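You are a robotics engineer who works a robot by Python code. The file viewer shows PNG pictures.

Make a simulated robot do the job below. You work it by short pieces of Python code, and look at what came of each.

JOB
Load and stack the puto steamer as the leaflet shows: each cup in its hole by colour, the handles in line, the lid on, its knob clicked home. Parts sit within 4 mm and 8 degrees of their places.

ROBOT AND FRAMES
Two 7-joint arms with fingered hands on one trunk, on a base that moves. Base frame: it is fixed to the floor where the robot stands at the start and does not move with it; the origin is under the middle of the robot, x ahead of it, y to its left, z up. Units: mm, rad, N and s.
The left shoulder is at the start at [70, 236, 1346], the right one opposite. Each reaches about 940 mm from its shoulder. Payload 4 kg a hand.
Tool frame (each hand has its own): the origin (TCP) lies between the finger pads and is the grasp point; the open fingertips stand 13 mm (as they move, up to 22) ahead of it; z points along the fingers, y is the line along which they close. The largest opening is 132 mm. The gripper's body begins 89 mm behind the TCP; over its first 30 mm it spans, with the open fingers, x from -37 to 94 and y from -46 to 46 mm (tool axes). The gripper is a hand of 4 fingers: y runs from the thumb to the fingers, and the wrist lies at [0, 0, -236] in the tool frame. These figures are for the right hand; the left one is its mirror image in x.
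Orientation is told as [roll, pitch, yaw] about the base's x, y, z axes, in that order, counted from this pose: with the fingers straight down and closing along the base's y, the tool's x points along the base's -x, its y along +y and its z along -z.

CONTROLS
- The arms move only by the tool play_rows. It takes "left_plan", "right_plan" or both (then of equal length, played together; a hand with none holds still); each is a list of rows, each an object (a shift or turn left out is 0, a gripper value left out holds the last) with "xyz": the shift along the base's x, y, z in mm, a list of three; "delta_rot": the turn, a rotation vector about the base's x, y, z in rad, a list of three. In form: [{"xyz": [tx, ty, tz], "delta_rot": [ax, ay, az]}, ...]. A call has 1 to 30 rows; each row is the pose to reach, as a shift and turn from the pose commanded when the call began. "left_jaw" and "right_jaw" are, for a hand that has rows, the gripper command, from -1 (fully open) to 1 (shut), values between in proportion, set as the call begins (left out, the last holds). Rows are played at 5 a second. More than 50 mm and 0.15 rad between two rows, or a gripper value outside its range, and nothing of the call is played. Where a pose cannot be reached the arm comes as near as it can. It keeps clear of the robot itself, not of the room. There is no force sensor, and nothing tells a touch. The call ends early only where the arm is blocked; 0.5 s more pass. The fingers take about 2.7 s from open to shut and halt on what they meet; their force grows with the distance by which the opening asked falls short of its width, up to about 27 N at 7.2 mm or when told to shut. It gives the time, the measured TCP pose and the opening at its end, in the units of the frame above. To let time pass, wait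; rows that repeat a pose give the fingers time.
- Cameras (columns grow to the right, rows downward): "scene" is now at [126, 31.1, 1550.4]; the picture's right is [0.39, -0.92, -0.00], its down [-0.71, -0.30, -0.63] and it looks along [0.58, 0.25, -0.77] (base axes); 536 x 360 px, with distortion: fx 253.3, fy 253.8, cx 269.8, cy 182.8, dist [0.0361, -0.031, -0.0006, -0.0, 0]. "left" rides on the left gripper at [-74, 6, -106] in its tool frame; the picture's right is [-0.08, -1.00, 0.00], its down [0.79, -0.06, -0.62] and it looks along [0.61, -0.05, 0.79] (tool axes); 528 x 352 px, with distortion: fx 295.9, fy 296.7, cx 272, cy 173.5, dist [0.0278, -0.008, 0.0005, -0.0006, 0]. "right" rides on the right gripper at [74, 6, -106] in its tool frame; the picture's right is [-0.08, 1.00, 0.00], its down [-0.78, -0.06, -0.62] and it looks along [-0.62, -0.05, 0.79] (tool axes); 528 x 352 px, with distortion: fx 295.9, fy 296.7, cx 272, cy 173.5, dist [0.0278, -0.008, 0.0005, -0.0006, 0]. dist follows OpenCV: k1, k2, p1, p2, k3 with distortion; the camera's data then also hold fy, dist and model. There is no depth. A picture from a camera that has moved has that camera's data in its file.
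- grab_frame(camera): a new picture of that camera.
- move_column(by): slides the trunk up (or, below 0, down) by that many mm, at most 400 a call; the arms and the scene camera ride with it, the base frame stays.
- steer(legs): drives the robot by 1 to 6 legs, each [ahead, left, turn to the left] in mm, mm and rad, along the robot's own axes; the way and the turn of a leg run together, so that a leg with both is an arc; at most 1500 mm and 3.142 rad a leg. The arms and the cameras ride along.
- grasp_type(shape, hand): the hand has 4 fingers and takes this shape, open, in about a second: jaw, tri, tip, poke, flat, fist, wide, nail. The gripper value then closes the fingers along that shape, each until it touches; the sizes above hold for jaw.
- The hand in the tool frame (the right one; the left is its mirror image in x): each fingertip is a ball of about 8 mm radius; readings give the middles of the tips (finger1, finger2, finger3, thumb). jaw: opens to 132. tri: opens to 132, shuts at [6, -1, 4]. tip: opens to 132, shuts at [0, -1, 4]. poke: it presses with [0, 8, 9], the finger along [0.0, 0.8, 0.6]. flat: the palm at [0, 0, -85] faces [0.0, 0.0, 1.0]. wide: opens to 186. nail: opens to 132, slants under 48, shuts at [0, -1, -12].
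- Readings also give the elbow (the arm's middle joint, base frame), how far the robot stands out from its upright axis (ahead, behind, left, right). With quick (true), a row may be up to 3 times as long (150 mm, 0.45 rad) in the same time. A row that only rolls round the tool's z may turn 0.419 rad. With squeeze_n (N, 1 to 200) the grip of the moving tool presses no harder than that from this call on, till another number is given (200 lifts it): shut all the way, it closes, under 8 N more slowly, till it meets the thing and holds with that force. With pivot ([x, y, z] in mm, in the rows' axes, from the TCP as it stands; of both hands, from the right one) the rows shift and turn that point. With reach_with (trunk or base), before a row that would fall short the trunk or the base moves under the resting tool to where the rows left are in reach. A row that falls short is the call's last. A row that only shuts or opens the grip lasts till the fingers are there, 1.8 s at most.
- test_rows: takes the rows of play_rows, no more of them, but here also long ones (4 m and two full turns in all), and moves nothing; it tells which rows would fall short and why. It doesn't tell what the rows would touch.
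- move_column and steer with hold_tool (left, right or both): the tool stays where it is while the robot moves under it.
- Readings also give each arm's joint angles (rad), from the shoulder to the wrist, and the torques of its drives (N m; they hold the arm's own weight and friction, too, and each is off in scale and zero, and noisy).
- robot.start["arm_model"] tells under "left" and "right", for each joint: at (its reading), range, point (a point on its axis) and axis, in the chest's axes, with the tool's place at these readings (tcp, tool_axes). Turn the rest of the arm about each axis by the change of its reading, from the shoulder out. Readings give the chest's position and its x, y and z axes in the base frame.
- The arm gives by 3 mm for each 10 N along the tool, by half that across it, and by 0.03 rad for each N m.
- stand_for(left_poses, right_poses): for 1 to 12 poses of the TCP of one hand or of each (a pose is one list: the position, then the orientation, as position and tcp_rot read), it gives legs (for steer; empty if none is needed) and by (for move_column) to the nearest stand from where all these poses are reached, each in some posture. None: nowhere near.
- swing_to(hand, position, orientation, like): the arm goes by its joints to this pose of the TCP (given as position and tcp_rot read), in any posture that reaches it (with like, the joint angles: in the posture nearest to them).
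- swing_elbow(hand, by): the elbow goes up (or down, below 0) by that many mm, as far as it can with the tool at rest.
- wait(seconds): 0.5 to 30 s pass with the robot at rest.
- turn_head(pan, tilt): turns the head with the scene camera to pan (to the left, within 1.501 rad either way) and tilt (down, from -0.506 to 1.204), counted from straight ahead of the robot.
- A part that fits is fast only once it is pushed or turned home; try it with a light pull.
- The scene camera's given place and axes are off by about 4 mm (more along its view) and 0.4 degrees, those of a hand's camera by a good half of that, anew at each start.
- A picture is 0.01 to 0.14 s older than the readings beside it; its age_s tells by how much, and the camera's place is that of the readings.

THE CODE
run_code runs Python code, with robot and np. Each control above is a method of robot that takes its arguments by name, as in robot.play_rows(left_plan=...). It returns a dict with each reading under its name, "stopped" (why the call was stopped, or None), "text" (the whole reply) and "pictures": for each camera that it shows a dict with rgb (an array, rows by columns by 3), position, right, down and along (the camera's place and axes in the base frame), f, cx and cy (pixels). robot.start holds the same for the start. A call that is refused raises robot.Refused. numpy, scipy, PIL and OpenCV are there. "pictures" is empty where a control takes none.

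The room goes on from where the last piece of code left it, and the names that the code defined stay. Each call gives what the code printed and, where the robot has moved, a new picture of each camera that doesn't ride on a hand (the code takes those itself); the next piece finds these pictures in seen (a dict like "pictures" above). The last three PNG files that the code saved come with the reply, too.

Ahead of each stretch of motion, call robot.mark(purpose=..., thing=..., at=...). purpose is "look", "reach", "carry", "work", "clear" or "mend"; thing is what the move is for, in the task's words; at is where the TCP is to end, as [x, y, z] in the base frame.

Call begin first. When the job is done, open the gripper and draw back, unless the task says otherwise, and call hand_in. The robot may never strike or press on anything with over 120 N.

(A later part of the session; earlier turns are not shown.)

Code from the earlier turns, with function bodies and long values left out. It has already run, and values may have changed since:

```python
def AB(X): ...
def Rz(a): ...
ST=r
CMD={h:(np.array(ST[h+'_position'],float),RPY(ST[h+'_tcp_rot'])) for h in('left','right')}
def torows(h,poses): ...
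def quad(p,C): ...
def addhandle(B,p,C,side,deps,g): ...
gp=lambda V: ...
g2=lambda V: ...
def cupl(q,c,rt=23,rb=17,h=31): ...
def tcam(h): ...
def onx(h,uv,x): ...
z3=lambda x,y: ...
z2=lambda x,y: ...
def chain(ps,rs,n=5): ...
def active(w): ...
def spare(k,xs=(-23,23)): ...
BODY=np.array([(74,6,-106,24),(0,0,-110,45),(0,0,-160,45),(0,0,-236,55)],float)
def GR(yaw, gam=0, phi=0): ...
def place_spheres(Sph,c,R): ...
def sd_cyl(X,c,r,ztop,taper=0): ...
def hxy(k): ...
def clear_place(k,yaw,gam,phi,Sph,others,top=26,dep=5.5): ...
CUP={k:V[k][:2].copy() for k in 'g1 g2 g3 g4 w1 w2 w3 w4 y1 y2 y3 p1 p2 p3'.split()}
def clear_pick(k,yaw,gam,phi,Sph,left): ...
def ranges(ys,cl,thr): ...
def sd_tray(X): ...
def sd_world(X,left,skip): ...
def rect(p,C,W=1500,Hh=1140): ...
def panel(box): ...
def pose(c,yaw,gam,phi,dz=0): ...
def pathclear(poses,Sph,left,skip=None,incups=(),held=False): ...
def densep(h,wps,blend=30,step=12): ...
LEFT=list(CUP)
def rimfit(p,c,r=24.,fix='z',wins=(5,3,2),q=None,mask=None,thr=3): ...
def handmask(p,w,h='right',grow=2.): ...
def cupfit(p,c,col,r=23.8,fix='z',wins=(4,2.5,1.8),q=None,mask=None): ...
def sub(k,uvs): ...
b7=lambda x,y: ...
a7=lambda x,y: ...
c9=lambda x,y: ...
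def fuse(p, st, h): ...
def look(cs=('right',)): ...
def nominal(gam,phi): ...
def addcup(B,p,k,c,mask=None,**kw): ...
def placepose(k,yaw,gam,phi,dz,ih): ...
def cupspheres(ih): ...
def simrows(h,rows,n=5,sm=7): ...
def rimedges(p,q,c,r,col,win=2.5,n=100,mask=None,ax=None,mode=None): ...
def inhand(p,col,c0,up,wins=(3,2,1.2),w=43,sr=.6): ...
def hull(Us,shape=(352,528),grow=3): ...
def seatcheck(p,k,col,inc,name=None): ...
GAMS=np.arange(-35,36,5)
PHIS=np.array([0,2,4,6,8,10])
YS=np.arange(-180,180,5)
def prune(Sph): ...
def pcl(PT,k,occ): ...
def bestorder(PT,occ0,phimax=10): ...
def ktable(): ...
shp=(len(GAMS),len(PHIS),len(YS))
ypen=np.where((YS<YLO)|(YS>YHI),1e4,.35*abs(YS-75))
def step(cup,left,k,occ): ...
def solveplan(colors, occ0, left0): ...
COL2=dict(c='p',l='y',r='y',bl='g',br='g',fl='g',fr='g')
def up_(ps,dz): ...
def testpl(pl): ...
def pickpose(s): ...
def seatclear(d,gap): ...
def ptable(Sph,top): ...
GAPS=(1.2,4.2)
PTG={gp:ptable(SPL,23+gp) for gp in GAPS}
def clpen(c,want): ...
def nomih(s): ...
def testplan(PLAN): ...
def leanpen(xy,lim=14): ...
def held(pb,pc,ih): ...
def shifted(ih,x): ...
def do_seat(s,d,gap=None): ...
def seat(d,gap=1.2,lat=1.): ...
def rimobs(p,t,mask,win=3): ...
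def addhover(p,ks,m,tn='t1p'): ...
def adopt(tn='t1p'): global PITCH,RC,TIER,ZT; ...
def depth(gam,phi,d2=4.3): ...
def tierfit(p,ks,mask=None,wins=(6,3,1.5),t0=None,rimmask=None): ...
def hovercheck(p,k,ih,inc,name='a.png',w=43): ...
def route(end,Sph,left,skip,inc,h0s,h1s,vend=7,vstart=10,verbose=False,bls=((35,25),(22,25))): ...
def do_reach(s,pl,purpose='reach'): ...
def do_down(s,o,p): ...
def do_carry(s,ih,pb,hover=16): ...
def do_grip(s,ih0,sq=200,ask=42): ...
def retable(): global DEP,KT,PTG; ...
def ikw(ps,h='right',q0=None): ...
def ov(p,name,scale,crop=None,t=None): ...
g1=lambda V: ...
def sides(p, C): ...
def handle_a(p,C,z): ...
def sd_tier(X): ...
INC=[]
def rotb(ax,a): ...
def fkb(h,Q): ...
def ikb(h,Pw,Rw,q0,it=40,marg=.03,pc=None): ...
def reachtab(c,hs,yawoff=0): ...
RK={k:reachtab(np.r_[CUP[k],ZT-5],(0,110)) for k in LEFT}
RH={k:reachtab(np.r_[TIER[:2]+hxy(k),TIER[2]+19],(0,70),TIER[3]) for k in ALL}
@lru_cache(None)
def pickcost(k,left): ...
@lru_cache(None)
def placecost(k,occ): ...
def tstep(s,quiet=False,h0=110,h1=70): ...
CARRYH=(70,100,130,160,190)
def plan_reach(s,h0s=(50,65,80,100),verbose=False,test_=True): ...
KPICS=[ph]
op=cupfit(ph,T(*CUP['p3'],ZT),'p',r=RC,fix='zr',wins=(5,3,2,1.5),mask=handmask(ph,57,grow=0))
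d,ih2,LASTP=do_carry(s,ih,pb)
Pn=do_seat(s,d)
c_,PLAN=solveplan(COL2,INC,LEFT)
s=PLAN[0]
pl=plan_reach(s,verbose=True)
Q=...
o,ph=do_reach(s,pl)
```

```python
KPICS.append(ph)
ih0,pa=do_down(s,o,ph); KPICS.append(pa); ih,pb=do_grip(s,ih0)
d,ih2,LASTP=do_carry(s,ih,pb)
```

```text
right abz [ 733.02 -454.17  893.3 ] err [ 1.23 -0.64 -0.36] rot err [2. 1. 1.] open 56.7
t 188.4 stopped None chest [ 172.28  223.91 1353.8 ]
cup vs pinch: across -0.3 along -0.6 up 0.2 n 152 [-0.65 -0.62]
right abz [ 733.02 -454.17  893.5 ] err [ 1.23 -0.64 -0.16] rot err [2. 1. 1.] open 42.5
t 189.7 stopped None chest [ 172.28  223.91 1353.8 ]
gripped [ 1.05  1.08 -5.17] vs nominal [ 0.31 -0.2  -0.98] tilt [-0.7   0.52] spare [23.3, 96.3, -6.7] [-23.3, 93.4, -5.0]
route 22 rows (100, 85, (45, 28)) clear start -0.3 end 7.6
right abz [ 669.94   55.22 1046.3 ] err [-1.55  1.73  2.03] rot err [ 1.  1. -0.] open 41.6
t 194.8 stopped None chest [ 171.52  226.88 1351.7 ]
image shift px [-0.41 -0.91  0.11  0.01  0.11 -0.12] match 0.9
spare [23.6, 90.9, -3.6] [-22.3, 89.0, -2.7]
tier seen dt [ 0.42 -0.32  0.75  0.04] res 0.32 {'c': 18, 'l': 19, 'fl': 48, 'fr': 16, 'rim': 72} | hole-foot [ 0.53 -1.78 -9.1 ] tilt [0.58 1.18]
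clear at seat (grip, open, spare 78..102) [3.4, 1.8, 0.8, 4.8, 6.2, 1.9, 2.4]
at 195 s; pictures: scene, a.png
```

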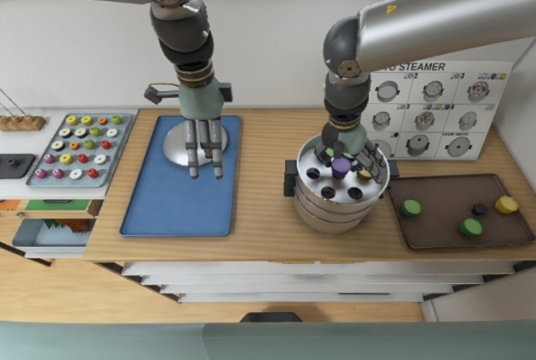

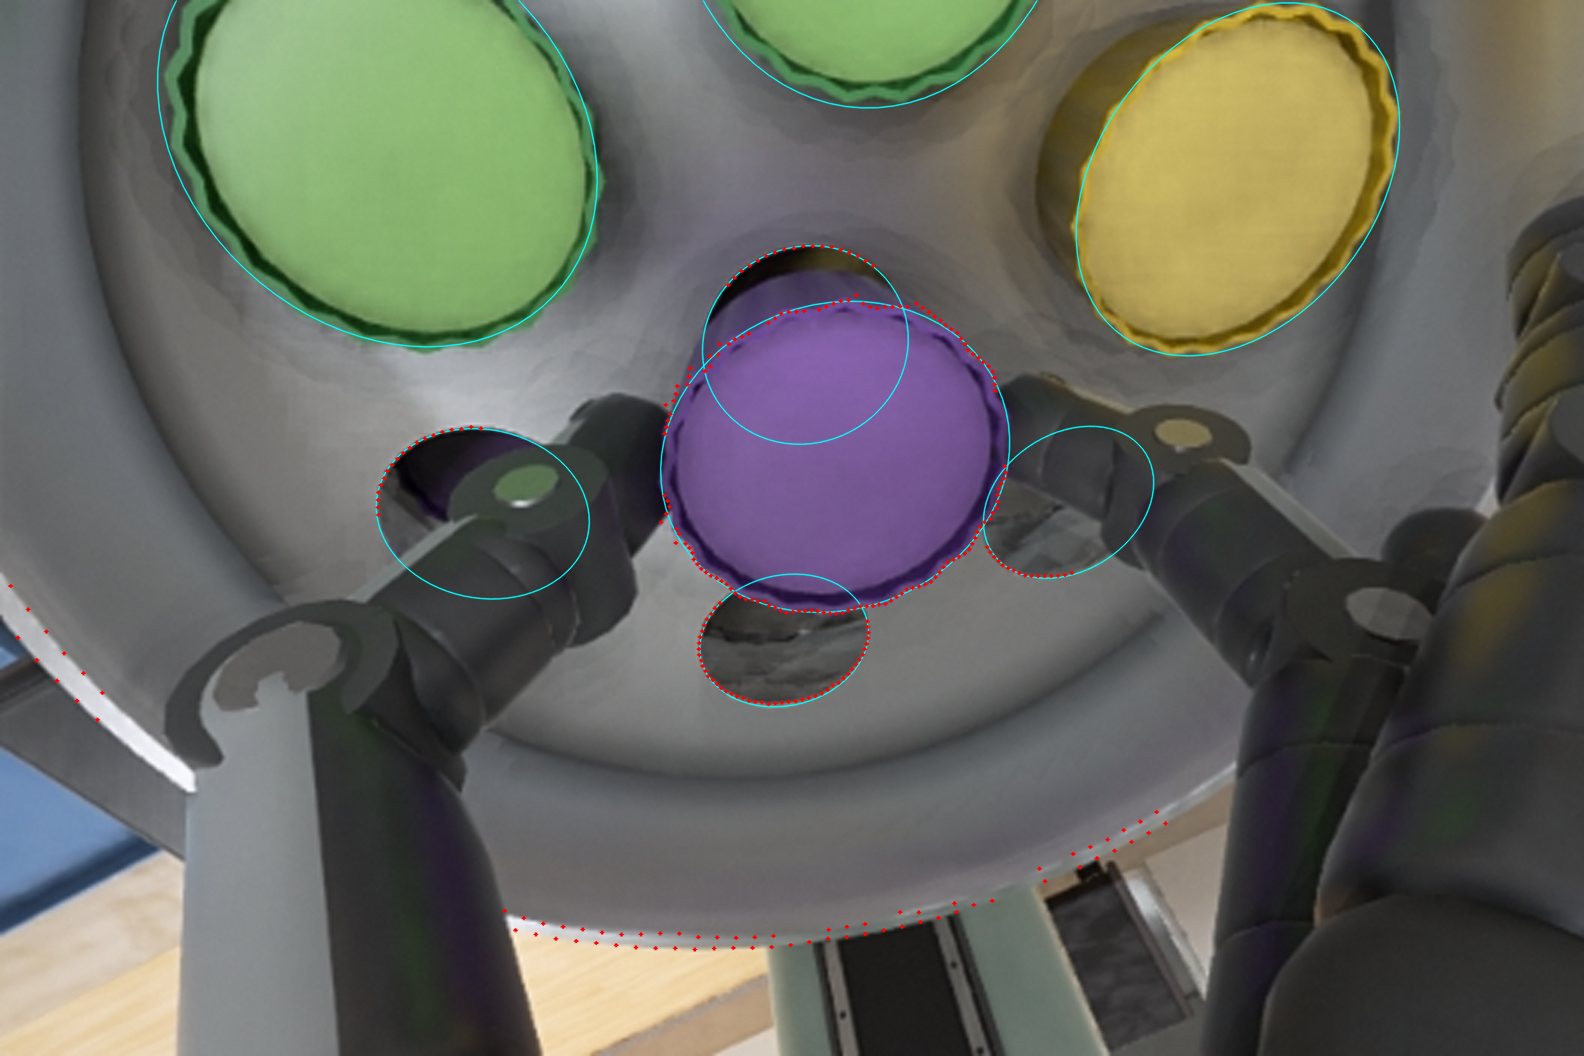

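```python
p0,R0_=CMD['right']; foot=p0+R0_@(ih2[0]-30*ih2[1])
for gap in(4.2,5.):
  for dyw in(-6,-3,0,3,6,9):
    Rr_=Rz(np.radians(dyw)); ps=(foot+Rr_@(p0-foot)+np.r_[d[:2],d[2]-9+gap]+(LASTP['tcp'][0]-p0),Rr_@R0_)
    print(gap,dyw,[round(float(pathclear([ps],S_,[],None,INC)[0]),1) for S_ in(active(44),active(53),spare(78),spare(84),spare(90),spare(96),spare(102))])
print(LASTP['tcp'][0]-p0)
```

```text
4.2 -6 [5.5, 4.7, 2.9, 6.9, 7.2, 3.6, 4.7]
4.2 -3 [5.5, 4.7, 2.9, 6.9, 7.2, 3.5, 4.7]
4.2 0 [5.5, 3.9, 2.9, 6.9, 7.1, 3.5, 4.7]
4.2 3 [5.5, 2.8, 2.9, 6.9, 7.1, 3.5, 4.6]
4.2 6 [5.2, 1.8, 2.9, 6.9, 7.1, 3.5, 4.6]
4.2 9 [4.5, 1.0, 2.9, 6.9, 7.0, 3.4, 4.6]
5.0 -6 [6.3, 5.5, 3.7, 7.7, 7.2, 3.9, 5.4]
5.0 -3 [6.3, 5.4, 3.7, 7.7, 7.2, 3.9, 5.4]
5.0 0 [6.3, 4.2, 3.7, 7.7, 7.2, 3.9, 5.4]
5.0 3 [6.2, 3.1, 3.7, 7.7, 7.2, 3.9, 5.4]
5.0 6 [5.4, 2.2, 3.7, 7.7, 7.1, 3.8, 5.4]
5.0 9 [4.7, 1.4, 3.7, 7.7, 7.1, 3.8, 5.4]
[-1.01  1.2   2.07]
at 195 s; pictures: none, as the robot has not moved
```

```python
Pn=do_seat(s,d,4.4)
ov(Pn['left'],'c.png',4,(150,215,380,352))
c_,PLAN=solveplan(COL2,INC,LEFT); print(c_)
for s_ in PLAN: print(s_)
```

```text
right abz [ 672.71   52.34 1032.6 ] err [ 1.03 -0.57  0.36] rot err [ 3.  2. -0.] open 42.9
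t 196.6 stopped None chest [ 171.61  226.84 1351.7 ]
[22.7, 90.0, -1.3] [-23.0, 94.8, -5.3]
right abz [ 672.75   52.44 1032.6 ] err [ 1.07 -0.48  0.36] rot err [ 3.  2. -0.] open 52.7
t 198.1 stopped None chest [ 171.52  226.88 1351.7 ]
561.8217060722984
{'cup': 'g2', 'hole': 'fr', 'gam': -15, 'phi': 0, 'ypick': 25, 'yplace': -5, 'gap': 4.2, 'clpick': 7.5, 'clplace': 3.1}
{'cup': 'g3', 'hole': 'fl', 'gam': -35, 'phi': 8, 'ypick': 125, 'yplace': -50, 'gap': 1.2, 'clpick': 13.1, 'clplace': 4.4}
{'cup': 'y3', 'hole': 'l', 'gam': -20, 'phi': 10, 'ypick': 90, 'yplace': 90, 'gap': 4.2, 'clpick': 10.0, 'clplace': 2.0}
at 198 s; pictures: scene, b.png, c.png
```

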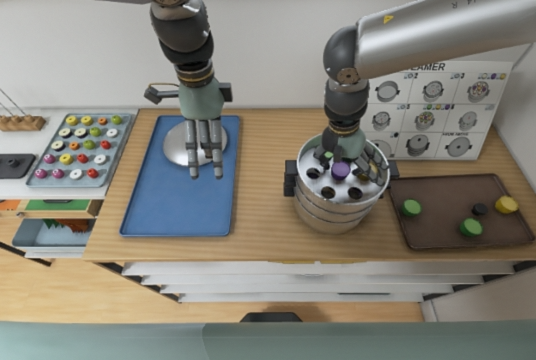

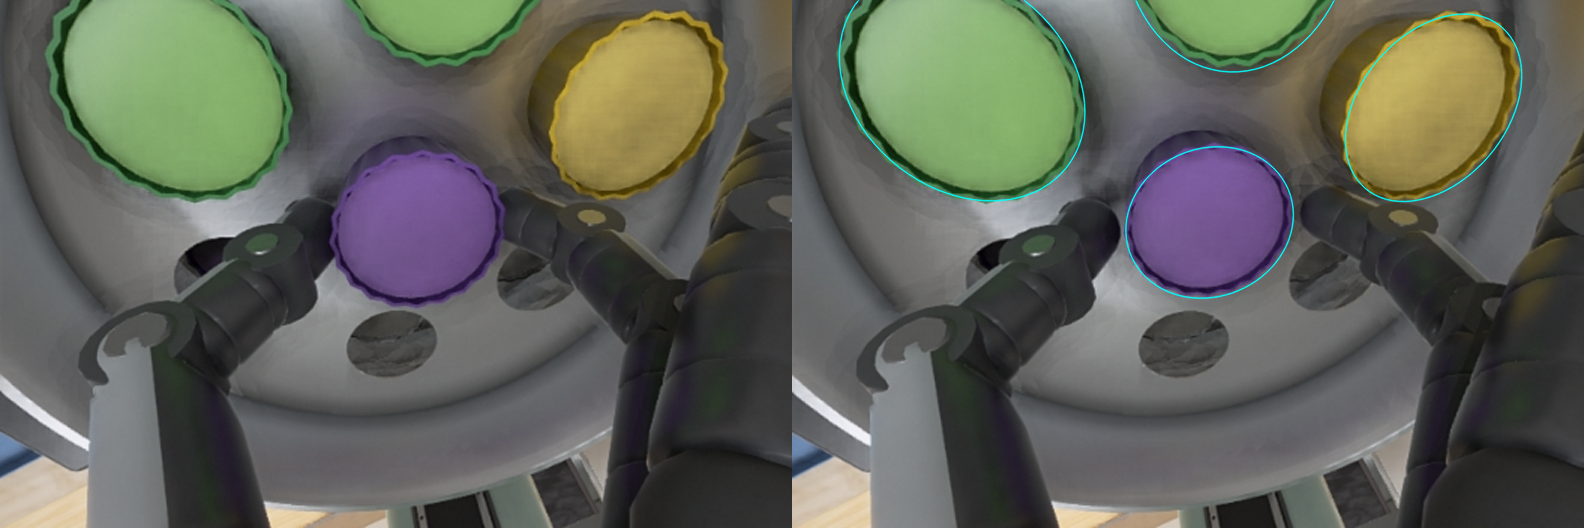

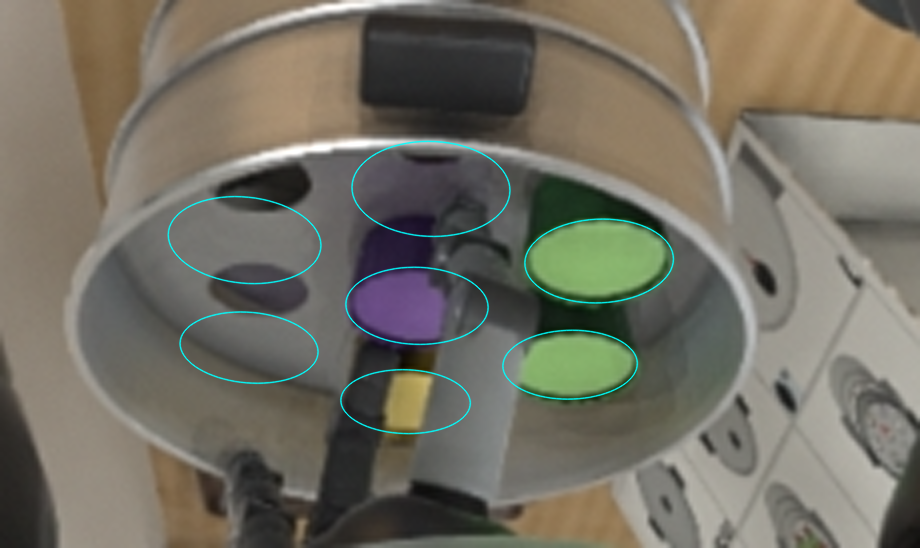

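```python
import itertools
for order in itertools.permutations(['fr','fl','l']):
  for gs in(('g2','g3'),('g3','g2')):
    occ=list(INC); left=list(LEFT); gs=list(gs); tot=0; out=[]
    for k in order:
        cup='y3' if k=='l' else gs.pop(0); c_,s_=step(cup,tuple(left),k,tuple(sorted(occ))); tot+=c_; occ.append(k); left.remove(cup); out.append(tuple(s_.values()))
    print(round(tot),out)
```

```text
562 [('g2', 'fr', -15, 0, 25, -5, 4.2, 7.5, 3.1), ('g3', 'fl', -35, 8, 125, -50, 1.2, 13.1, 4.4), ('y3', 'l', -20, 10, 90, 90, 4.2, 10.0, 2.0)]
570 [('g3', 'fr', -15, 0, 0, -5, 4.2, 20.0, 3.1), ('g2', 'fl', -35, 8, 140, -50, 1.2, 6.6, 4.4), ('y3', 'l', -20, 10, 90, 90, 4.2, 10.0, 2.0)]
582 [('g2', 'fr', -15, 0, 25, -5, 4.2, 7.5, 3.1), ('y3', 'l', -20, 10, 90, 90, 4.2, 10.0, 2.0), ('g3', 'fl', -20, 10, 150, 150, 4.2, 10.0, 2.0)]
619 [('g3', 'fr', -15, 0, 0, -5, 4.2, 20.0, 3.1), ('y3', 'l', -20, 10, 90, 90, 4.2, 10.0, 2.0), ('g2', 'fl', -20, 10, 140, 150, 4.2, 4.7, 2.0)]
762 [('g2', 'fl', -35, 8, 140, -50, 1.2, 6.6, 4.4), ('g3', 'fr', 20, 10, 30, 30, 4.2, 10.0, 2.0), ('y3', 'l', -20, 10, 90, 90, 4.2, 10.0, 2.0)]
747 [('g3', 'fl', -35, 8, 125, -50, 1.2, 13.1, 4.4), ('g2', 'fr', 20, 10, 30, 30, 4.2, 10.0, 2.0), ('y3', 'l', -20, 10, 90, 90, 4.2, 10.0, 2.0)]
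762 [('g2', 'fl', -35, 8, 140, -50, 1.2, 6.6, 4.4), ('y3', 'l', -20, 10, 90, 90, 4.2, 10.0, 2.0), ('g3', 'fr', 20, 10, 30, 30, 4.2, 10.0, 2.0)]
747 [('g3', 'fl', -35, 8, 125, -50, 1.2, 13.1, 4.4), ('y3', 'l', -20, 10, 90, 90, 4.2, 10.0, 2.0), ('g2', 'fr', 20, 10, 30, 30, 4.2, 10.0, 2.0)]
615 [('y3', 'l', -20, 10, 90, 90, 4.2, 10.0, 2.0), ('g2', 'fr', -15, 4, 40, 0, 4.2, 12.4, 2.5), ('g3', 'fl', -20, 10, 150, 150, 4.2, 10.0, 2.0)]
653 [('y3', 'l', -20, 10, 90, 90, 4.2, 10.0, 2.0), ('g3', 'fr', -15, 4, 20, 0, 4.2, 16.6, 2.5), ('g2', 'fl', -20, 10, 140, 150, 4.2, 4.7, 2.0)]
810 [('y3', 'l', -20, 10, 90, 90, 4.2, 10.0, 2.0), ('g2', 'fl', -20, 10, 140, 150, 4.2, 4.7, 2.0), ('g3', 'fr', 20, 10, 30, 30, 4.2, 10.0, 2.0)]
767 [('y3', 'l', -20, 10, 90, 90, 4.2, 10.0, 2.0), ('g3', 'fl', -20, 10, 150, 150, 4.2, 10.0, 2.0), ('g2', 'fr', 20, 10, 30, 30, 4.2, 10.0, 2.0)]
at 198 s; pictures: none, as the robot has not moved
```

```python
_,s=step('g2',tuple(LEFT),'fr',tuple(sorted(INC)))
cl=pickcost('g2',tuple(LEFT))[2][list(GAMS).index(s['gam']),list(PHIS).index(s['phi'])]; print({int(y):round(c,1) for y,c in zip(YS,cl) if 0<=y<=100})
for gp in GAPS:
    cl=pcl(PTG[gp],'fr',INC).reshape(shp)
    for g_ in(-30,-25,-20,-15,-10):
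        print(gp,g_,[(int(YS[cl[list(GAMS).index(g_),j,25:55].argmax()+25]),round(cl[list(GAMS).index(g_),j,25:55].max(),1)) for j in range(6)])
```

```text
{0: np.float64(-26.3), 5: np.float64(-19.3), 10: np.float64(-11.4), 15: np.float64(-4.1), 20: np.float64(2.2), 25: np.float64(7.5), 30: np.float64(11.0), 35: np.float64(11.5), 40: np.float64(9.9), 45: np.float64(7.4), 50: np.float64(5.3), 55: np.float64(3.5), 60: np.float64(2.2), 65: np.float64(1.3), 70: np.float64(0.9), 75: np.float64(0.9), 80: np.float64(1.5), 85: np.float64(2.4), 90: np.float64(3.9), 95: np.float64(5.7), 100: np.float64(8.0)}
1.2 -30 [(-5, np.float64(3.6)), (0, np.float64(5.2)), (0, np.float64(4.1)), (5, np.float64(5.1)), (5, np.float64(2.8)), (10, np.float64(2.9))]
1.2 -25 [(-5, np.float64(3.9)), (0, np.float64(3.6)), (0, np.float64(3.5)), (5, np.float64(3.4)), (5, np.float64(2.2)), (10, np.float64(2.3))]
1.2 -20 [(-5, np.float64(3.1)), (-5, np.float64(2.1)), (0, np.float64(3.0)), (5, np.float64(1.3)), (5, np.float64(1.6)), (10, np.float64(0.4))]
1.2 -15 [(-5, np.float64(2.2)), (-5, np.float64(1.2)), (0, np.float64(1.7)), (0, np.float64(-0.0)), (5, np.float64(0.8)), (10, np.float64(-1.3))]
1.2 -10 [(-5, np.float64(0.8)), (-5, np.float64(0.3)), (0, np.float64(-0.2)), (0, np.float64(-0.8)), (5, np.float64(-1.0)), (5, np.float64(-2.5))]
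4.2 -30 [(-5, np.float64(5.2)), (0, np.float64(6.3)), (0, np.float64(5.2)), (5, np.float64(6.1)), (5, np.float64(4.1)), (10, np.float64(4.9))]
4.2 -25 [(-5, np.float64(4.6)), (0, np.float64(4.8)), (0, np.float64(4.5)), (5, np.float64(4.6)), (5, np.float64(3.4)), (10, np.float64(3.3))]
4.2 -20 [(-5, np.float64(3.9)), (0, np.float64(2.9)), (0, np.float64(3.6)), (5, np.float64(2.6)), (5, np.float64(2.6)), (10, np.float64(1.2))]
4.2 -15 [(-5, np.float64(3.1)), (-5, np.float64(1.5)), (0, np.float64(2.7)), (0, np.float64(1.4)), (5, np.float64(1.8)), (5, np.float64(-0.1))]
4.2 -10 [(-5, np.float64(1.9)), (-5, np.float64(0.7)), (0, np.float64(0.8)), (0, np.float64(0.5)), (5, np.float64(0.1)), (5, np.float64(-1.1))]
at 198 s; pictures: none, as the robot has not moved
```

```python
for g_,f_,yp in((-15,0,-5),(-20,0,-5),(-25,0,-5),(-25,2,0),(-30,2,0)):
    cl=pickcost('g2',tuple(LEFT))[2][list(GAMS).index(g_),list(PHIS).index(f_)]; print(g_,f_,{int(y):float(round(c,1)) for y,c in zip(YS,cl) if 20<=y<=60})
    s_=dict(s,gam=g_,phi=f_,ypick=35,yplace=yp); tstep(s_,h0=190,h1=72)
    pk=pickpose(s_); pp=placepose(s_['hole'],s_['yplace'],s_['gam'],s_['phi'],0,nomih(s_))
    Q=np.array(ST['right_joint angles'])[None]
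    for x in (up_(pk,190),up_(pp,80)):
        Q,e=ikb('right',x[0][None],x[1][None],Q,it=25,marg=.03); print('   ',Q[0].round(2),e.round(1))
```

```text
-15 0 {20: 2.2, 25: 7.5, 30: 11.0, 35: 11.5, 40: 9.9, 45: 7.4, 50: 5.3, 55: 3.5, 60: 2.2}
g2 fr every row is in reach
    [ 2.2   0.82 -2.41  1.73 -1.43  0.4   0.1 ] [0.]
    [ 2.08  0.65 -2.07  1.88 -1.37  0.58  1.25] [0.]
-20 0 {20: -0.2, 25: 4.5, 30: 8.3, 35: 4.6, 40: 0.6, 45: -3.1, 50: -6.4, 55: -9.2, 60: -11.3}
g2 fr every row is in reach
    [ 2.19  0.71 -2.48  1.67 -1.44  0.47  0.09] [0.]
    [ 2.07  0.6  -2.11  1.79 -1.39  0.67  1.18] [0.]
-25 0 {20: -2.4, 25: 1.6, 30: 4.4, 35: -1.4, 40: -7.0, 45: -12.2, 50: -17.0, 55: -21.1, 60: -24.3}
g2 fr every row is in reach
    [ 2.17  0.61 -2.54  1.62 -1.44  0.53  0.08] [3.3]
    [ 2.08  0.53 -2.2   1.7  -1.38  0.79  1.11] [0.]
-25 2 {20: -2.8, 25: 1.4, 30: 4.9, 35: 3.9, 40: -1.9, 45: -7.5, 50: -12.8, 55: -17.5, 60: -21.6}
g2 fr every row is in reach
    [ 2.16  0.61 -2.54  1.59 -1.44  0.56  0.05] [5.3]
    [ 2.08  0.53 -2.19  1.7  -1.38  0.79  1.02] [0.]
-30 2 {20: -4.8, 25: -1.1, 30: 1.7, 35: 1.0, 40: -6.2, 45: -13.2, 50: -19.9, 55: -26.3, 60: -32.1}
g2 fr right hand would fall short: row 2, 4 (row 2: joint 3, 5 at its end (1 is at the shoulder); short by 17.0 mm and 0.14 rad; another posture of the arm reaches the last pose; )
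    [ 2.13  0.57 -2.54  1.59 -1.44  0.56  0.09] [24.5]
    [ 2.08  0.46 -2.27  1.61 -1.4   0.9   0.94] [0.]
at 198 s; pictures: scene
```

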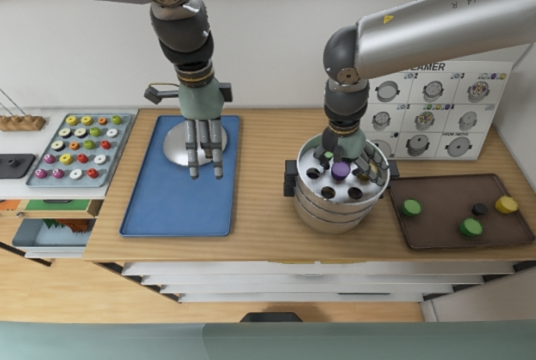

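```python
for g_,f_,yp in((-25,0,-5),(-30,2,0)):
    i,j=list(GAMS).index(g_),list(PHIS).index(f_)
    cl=pickcost('g2',tuple(LEFT))[2][i,j]; rk=RK['g2'].reshape(shp)[i,j]; print(g_,f_,{int(y):(float(round(c,1)),int(r_)) for y,c,r_ in zip(YS,cl,rk) if 110<=y})
    s_=dict(s,gam=g_,phi=f_,ypick=155,yplace=yp); tstep(s_,h0=190,h1=85)
```

```text
-25 0 {110: (-0.3, 0), 115: (5.5, 0), 120: (11.5, 0), 125: (17.5, 0), 130: (15.8, 0), 135: (14.4, 0), 140: (13.3, 0), 145: (12.5, 0), 150: (11.9, 0), 155: (11.5, 0), 160: (11.2, 0), 165: (11.1, 0), 170: (11.1, 0), 175: (11.0, 0)}
g2 fr every row is in reach
-30 2 {110: (-9.1, 0), 115: (-2.0, 0), 120: (5.1, 0), 125: (12.3, 0), 130: (12.7, 0), 135: (11.4, 0), 140: (11.1, 0), 145: (10.6, 0), 150: (9.9, 0), 155: (9.5, 0), 160: (9.2, 0), 165: (9.0, 0), 170: (8.9, 0), 175: (8.9, 0)}
g2 fr every row is in reach
at 198 s; pictures: scene
```

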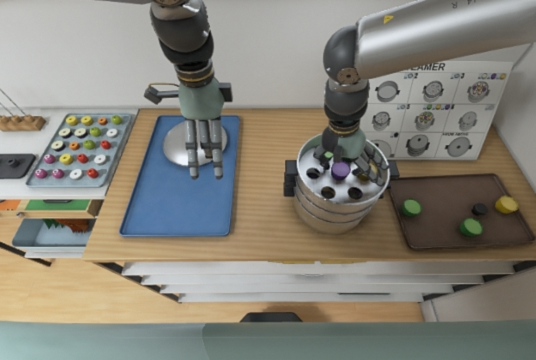

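```python
def precarry(s):
    c0=CMD['right']; ih=nomih(s); pk=pickpose(s)
    try:
        CMD['right']=pk
        Sph=np.vstack([active(44),spare(84),spare(90),spare(102),BODY,cupspheres(ih)]); end=placepose(s['hole'],s['yplace'],s['gam'],s['phi'],16,ih)
        pl=route(end,Sph,[k for k in LEFT if k!=s['cup']],None,INC,CARRYH,(60,72,85),vend=5.5,vstart=8,bls=((45,28),(25,28)))
    finally: CMD['right']=c0
    rows=pl['right']; ii=np.unique(np.linspace(0,len(rows)-1,min(27,len(rows))).round().astype(int))
    r=robot.test_rows(right_plan=torows('right',[up_(c0,60),up_(pk,100),pk]+[rows[i] for i in ii])); t=r['text'].split('\n')[0]; print(t[:400]); return 'short' not in t
s=dict(s,gam=-30,phi=2,ypick=130,yplace=0,gap=1.5)
ok=precarry(s)
if not ok:
    s=dict(s,gam=-25,phi=0,ypick=125,yplace=-5,gap=2.5); ok=precarry(s)
assert ok
print(s)
pl=plan_reach(s); o,ph=do_reach(s,pl)
ov(look(('left',))['left'],'c.png',4,(150,215,380,352));
```

```text
route 29 rows (160, 85, (45, 28)) clear start 0.0 end 8.0
every row is in reach
{'cup': 'g2', 'hole': 'fr', 'gam': -30, 'phi': 2, 'ypick': 130, 'yplace': 0, 'gap': 1.5, 'clpick': 7.5, 'clplace': 3.1}
clear on the way down 14.1
route 14 rows (50, 160, (35, 25)) clear start 2.2 end 8.0
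right abz [ 634.72 -175.46  929.9 ] err [-0.29  0.36  0.59] rot err [-2.  2. -1.] open 57.1
t 202.1 stopped None chest [ 172.01  226.99 1354.9 ]
cup seen - expected [-0.41 -0.19] free z -0.8 n 99 0.58
at 202 s; pictures: scene, a.png, c.png
```

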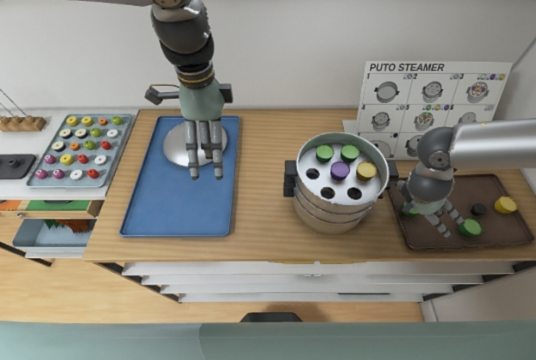

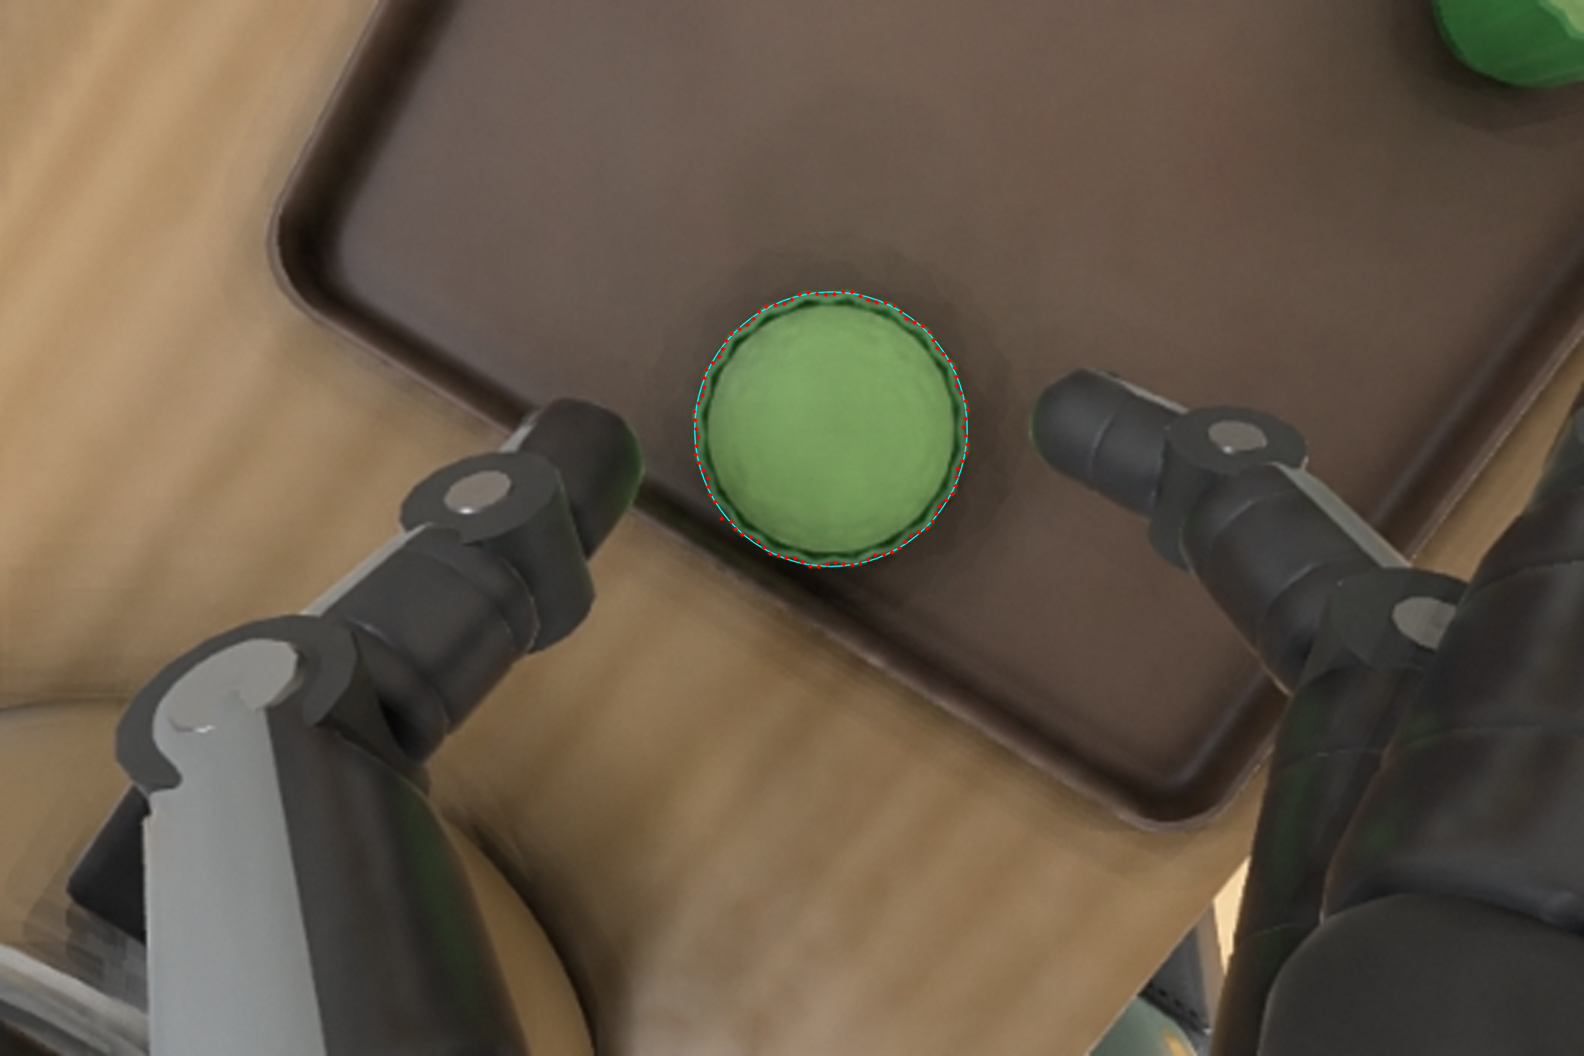

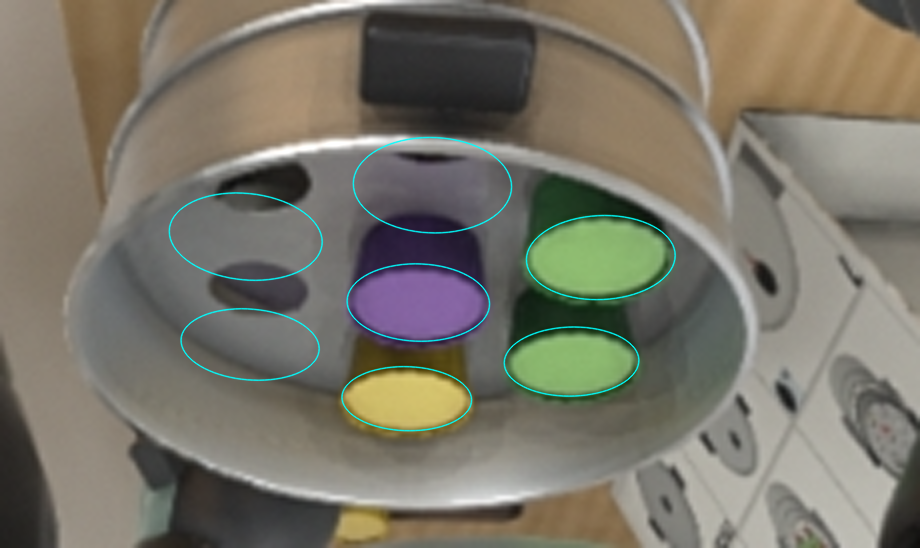

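```python
ih0,pa=do_down(s,o,ph); ih,pb=do_grip(s,ih0)
d,ih2,LASTP=do_carry(s,ih,pb)
```

```text
right abz [ 633.66 -175.87  896.9 ] err [-1.09  0.27 -0.33] rot err [-1.  4.  1.] open 57.1
t 203.2 stopped None chest [ 171.96  225.91 1351.4 ]
cup vs pinch: across -0.9 along -0.0 up -0.3 n 160 [ 0.12 -0.01]
right abz [ 633.92 -175.77  897.1 ] err [-0.83  0.37 -0.13] rot err [-1.  2.  0.] open 42.6
t 204.7 stopped None chest [ 172.01  226.01 1351.4 ]
gripped [ 2.61 -0.26  0.88] vs nominal [ 0.44 -0.19  0.44] tilt [-0.03 -0.27] spare [22.7, 88.6, -0.8] [-23.1, 89.5, -0.9]
route 29 rows (160, 85, (45, 28)) clear start -0.3 end 7.9
right abz [ 616.    20.5 1048.5] err [-0.65 -0.48 -0.59] rot err [ 3.  5. -1.] open 42.5
t 211.8 stopped None chest [ 172.31  226.2  1350.6 ]
image shift px [ 0.73 -1.03 -0.21  0.11 -0.01 -0.2 ] match 0.91
spare [23.1, 88.3, -1.7] [-23.1, 92.7, -4.0]
tier seen dt [ 0.1  -0.27  1.12  0.06] res 0.15 {'fl': 36, 'rim': 98} | hole-foot [ 1.02 -0.39 -6.97] tilt [ 0.04 -0.1 ]
clear at seat (grip, open, spare 78..102) [10.1, 7.1, 4.0, 6.7, 8.3, 7.2, 8.2]
at 212 s; pictures: scene, a.png
```

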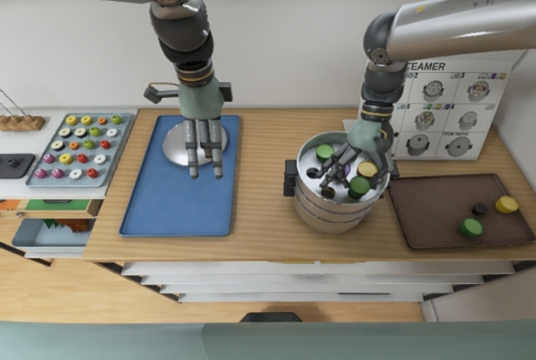

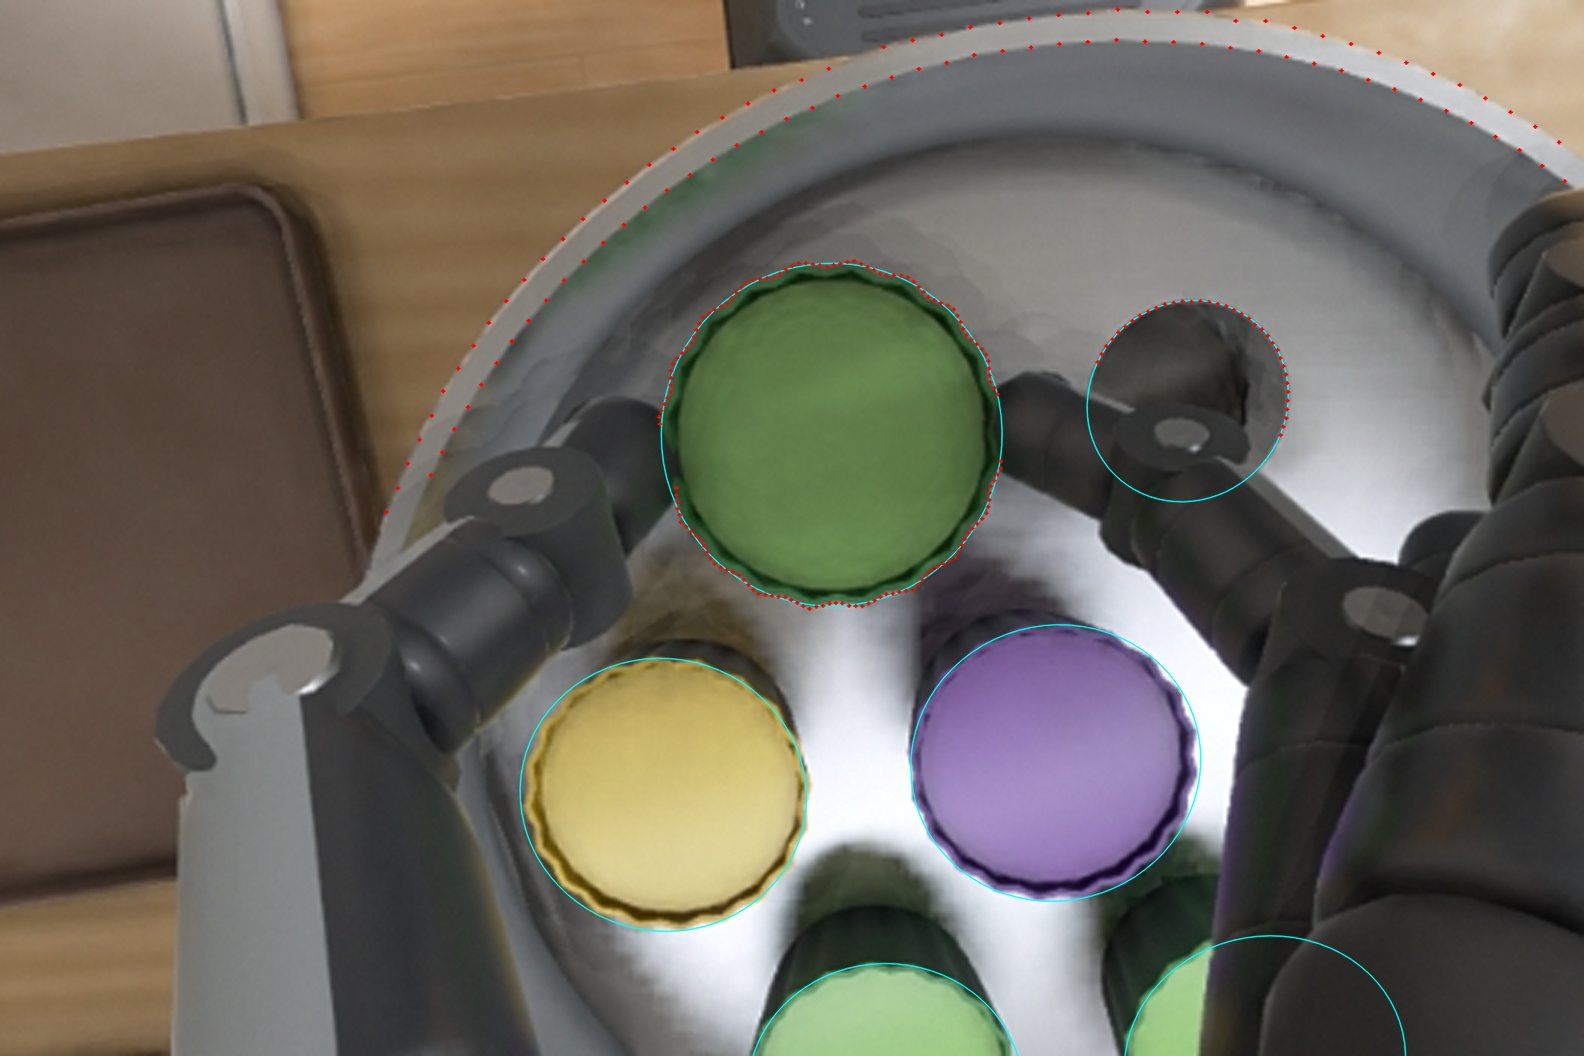

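```python
Pn=do_seat(s,d)
ov(Pn['left'],'c.png',4,(150,215,380,352))
c_,PLAN=solveplan(COL2,INC,LEFT); print(c_)
for s_ in PLAN: print(s_)
for k,occ in(('l',INC),('fl',INC),('l',INC+['fl']),('fl',INC+['l'])):
  cl=pcl(PTG[4.2],k,occ).reshape(shp); rh=RH[k].reshape(shp); cl=np.where((rh<1)&(ypen<1e3),cl,-99); print(k,len(occ))
  for i,g_ in enumerate(GAMS):
    j,y=np.unravel_index(cl[i].argmax(),cl[i].shape); print('  ',g_,PHIS[j],YS[y],round(cl[i,j,y],1),end=';')
  print()
```

```text
right abz [ 616.92   19.87 1034.7 ] err [-0.48 -0.41 -0.04] rot err [ 3.  5. -1.] open 43.2
t 212.9 stopped None chest [ 172.35  226.29 1350.6 ]
[22.5, 91.3, -3.3] [-23.1, 93.3, -3.6]
right abz [ 617.05   19.92 1034.9 ] err [-0.35 -0.36  0.16] rot err [3. 4. 0.] open 52.8
t 214.4 stopped None chest [ 172.35  226.29 1350.6 ]
411.9394287484675
{'cup': 'g3', 'hole': 'fl', 'gam': -35, 'phi': 8, 'ypick': 125, 'yplace': -50, 'gap': 1.2, 'clpick': 13.1, 'clplace': 4.4}
{'cup': 'y3', 'hole': 'l', 'gam': -20, 'phi': 10, 'ypick': 90, 'yplace': 90, 'gap': 4.2, 'clpick': 10.0, 'clplace': 2.0}
l 5
   -35 6 90 -0.1;   -30 8 90 0.4;   -25 8 90 1.2;   -20 10 90 2.0;   -15 10 90 1.1;   -10 10 90 0.5;   -5 10 90 0.0;   0 10 90 -0.5;   5 2 125 -0.3;   10 4 120 0.8;   15 4 120 2.5;   20 6 115 2.6;   25 6 115 4.6;   30 10 110 4.9;   35 8 110 5.4;
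fl 5
   -35 8 -50 5.4;   -30 10 -50 4.9;   -25 10 -50 3.3;   -20 10 150 2.0;   -15 10 150 1.1;   -10 10 150 0.5;   -5 10 150 0.0;   0 10 115 0.3;   5 10 -30 0.0;   10 10 -30 0.5;   15 10 -30 1.1;   20 10 -30 2.0;   25 8 -30 1.2;   30 8 -30 0.4;   35 6 -30 -0.1;
l 6
   -35 6 90 -0.1;   -30 8 90 0.4;   -25 8 90 1.2;   -20 10 90 2.0;   -15 10 90 1.1;   -10 10 90 0.5;   -5 10 90 0.0;   0 10 90 -0.5;   5 10 90 -0.8;   10 8 115 -0.9;   15 8 120 -0.8;   20 8 120 -0.8;   25 8 120 -0.8;   30 10 120 -1.9;   35 8 35 -3.8;
fl 6
   -35 6 150 -0.1;   -30 8 150 0.4;   -25 8 150 1.2;   -20 10 150 2.0;   -15 10 150 1.1;   -10 10 150 0.5;   -5 10 150 0.0;   0 10 -30 -0.5;   5 10 -30 0.0;   10 10 -30 0.5;   15 10 -30 1.1;   20 10 -30 2.0;   25 8 -30 1.2;   30 8 -30 0.4;   35 6 -30 -0.1;
at 214 s; pictures: scene, b.png, c.png
```

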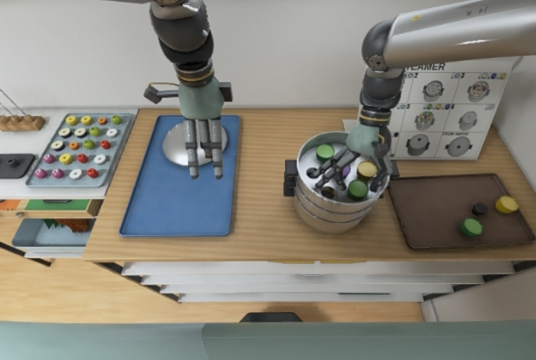

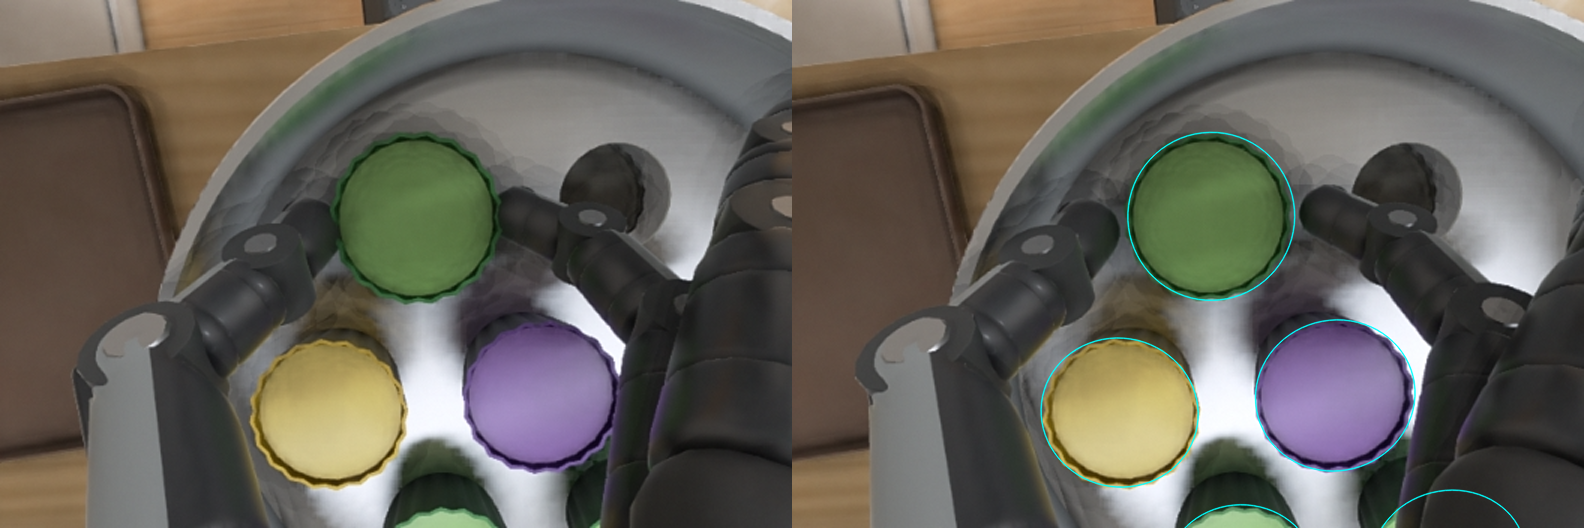

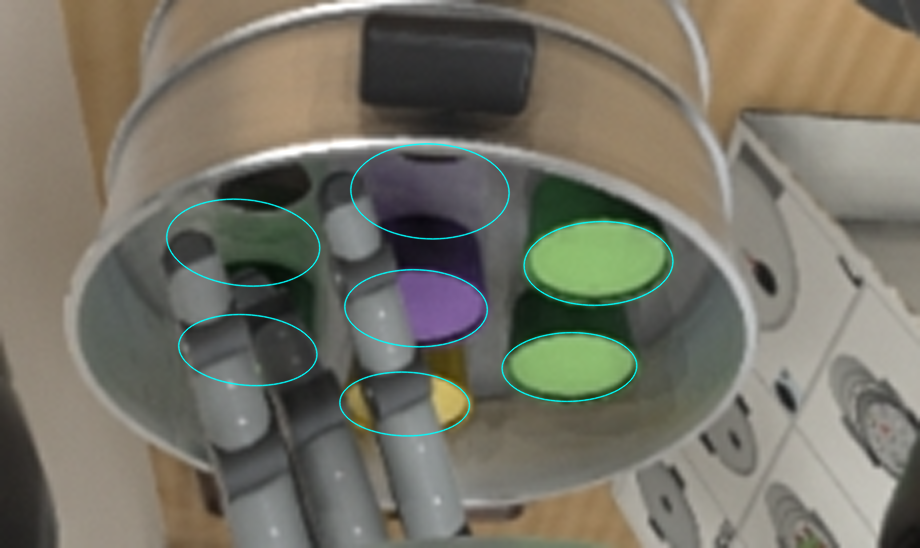

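```python
_,s=step('y3',tuple(LEFT),'l',tuple(sorted(INC))); print(s)
assert precarry(s)
pl=plan_reach(s); o,ph=do_reach(s,pl); KPICS.append(ph)
ov(look(('left',))['left'],'c.png',4,(150,215,380,352));
```

```text
{'cup': 'y3', 'hole': 'l', 'gam': -20, 'phi': 10, 'ypick': 90, 'yplace': 90, 'gap': 4.2, 'clpick': 10.0, 'clplace': 2.0}
route 24 rows (130, 85, (45, 28)) clear start 0.0 end 5.5
every row is in reach
clear on the way down 9.7
route 18 rows (80, 40, (35, 25)) clear start 3.3 end 8.0
right abz [ 645.82 -455.2   926.7 ] err [-0.18  0.48  1.07] rot err [ 5.  0. -1.] open 57.3
t 219.2 stopped None chest [ 171.1  225.2 1354.8]
cup seen - expected [-0.26  0.23] free z -0.1 n 100 0.58
at 219 s; pictures: scene, a.png, c.png
```

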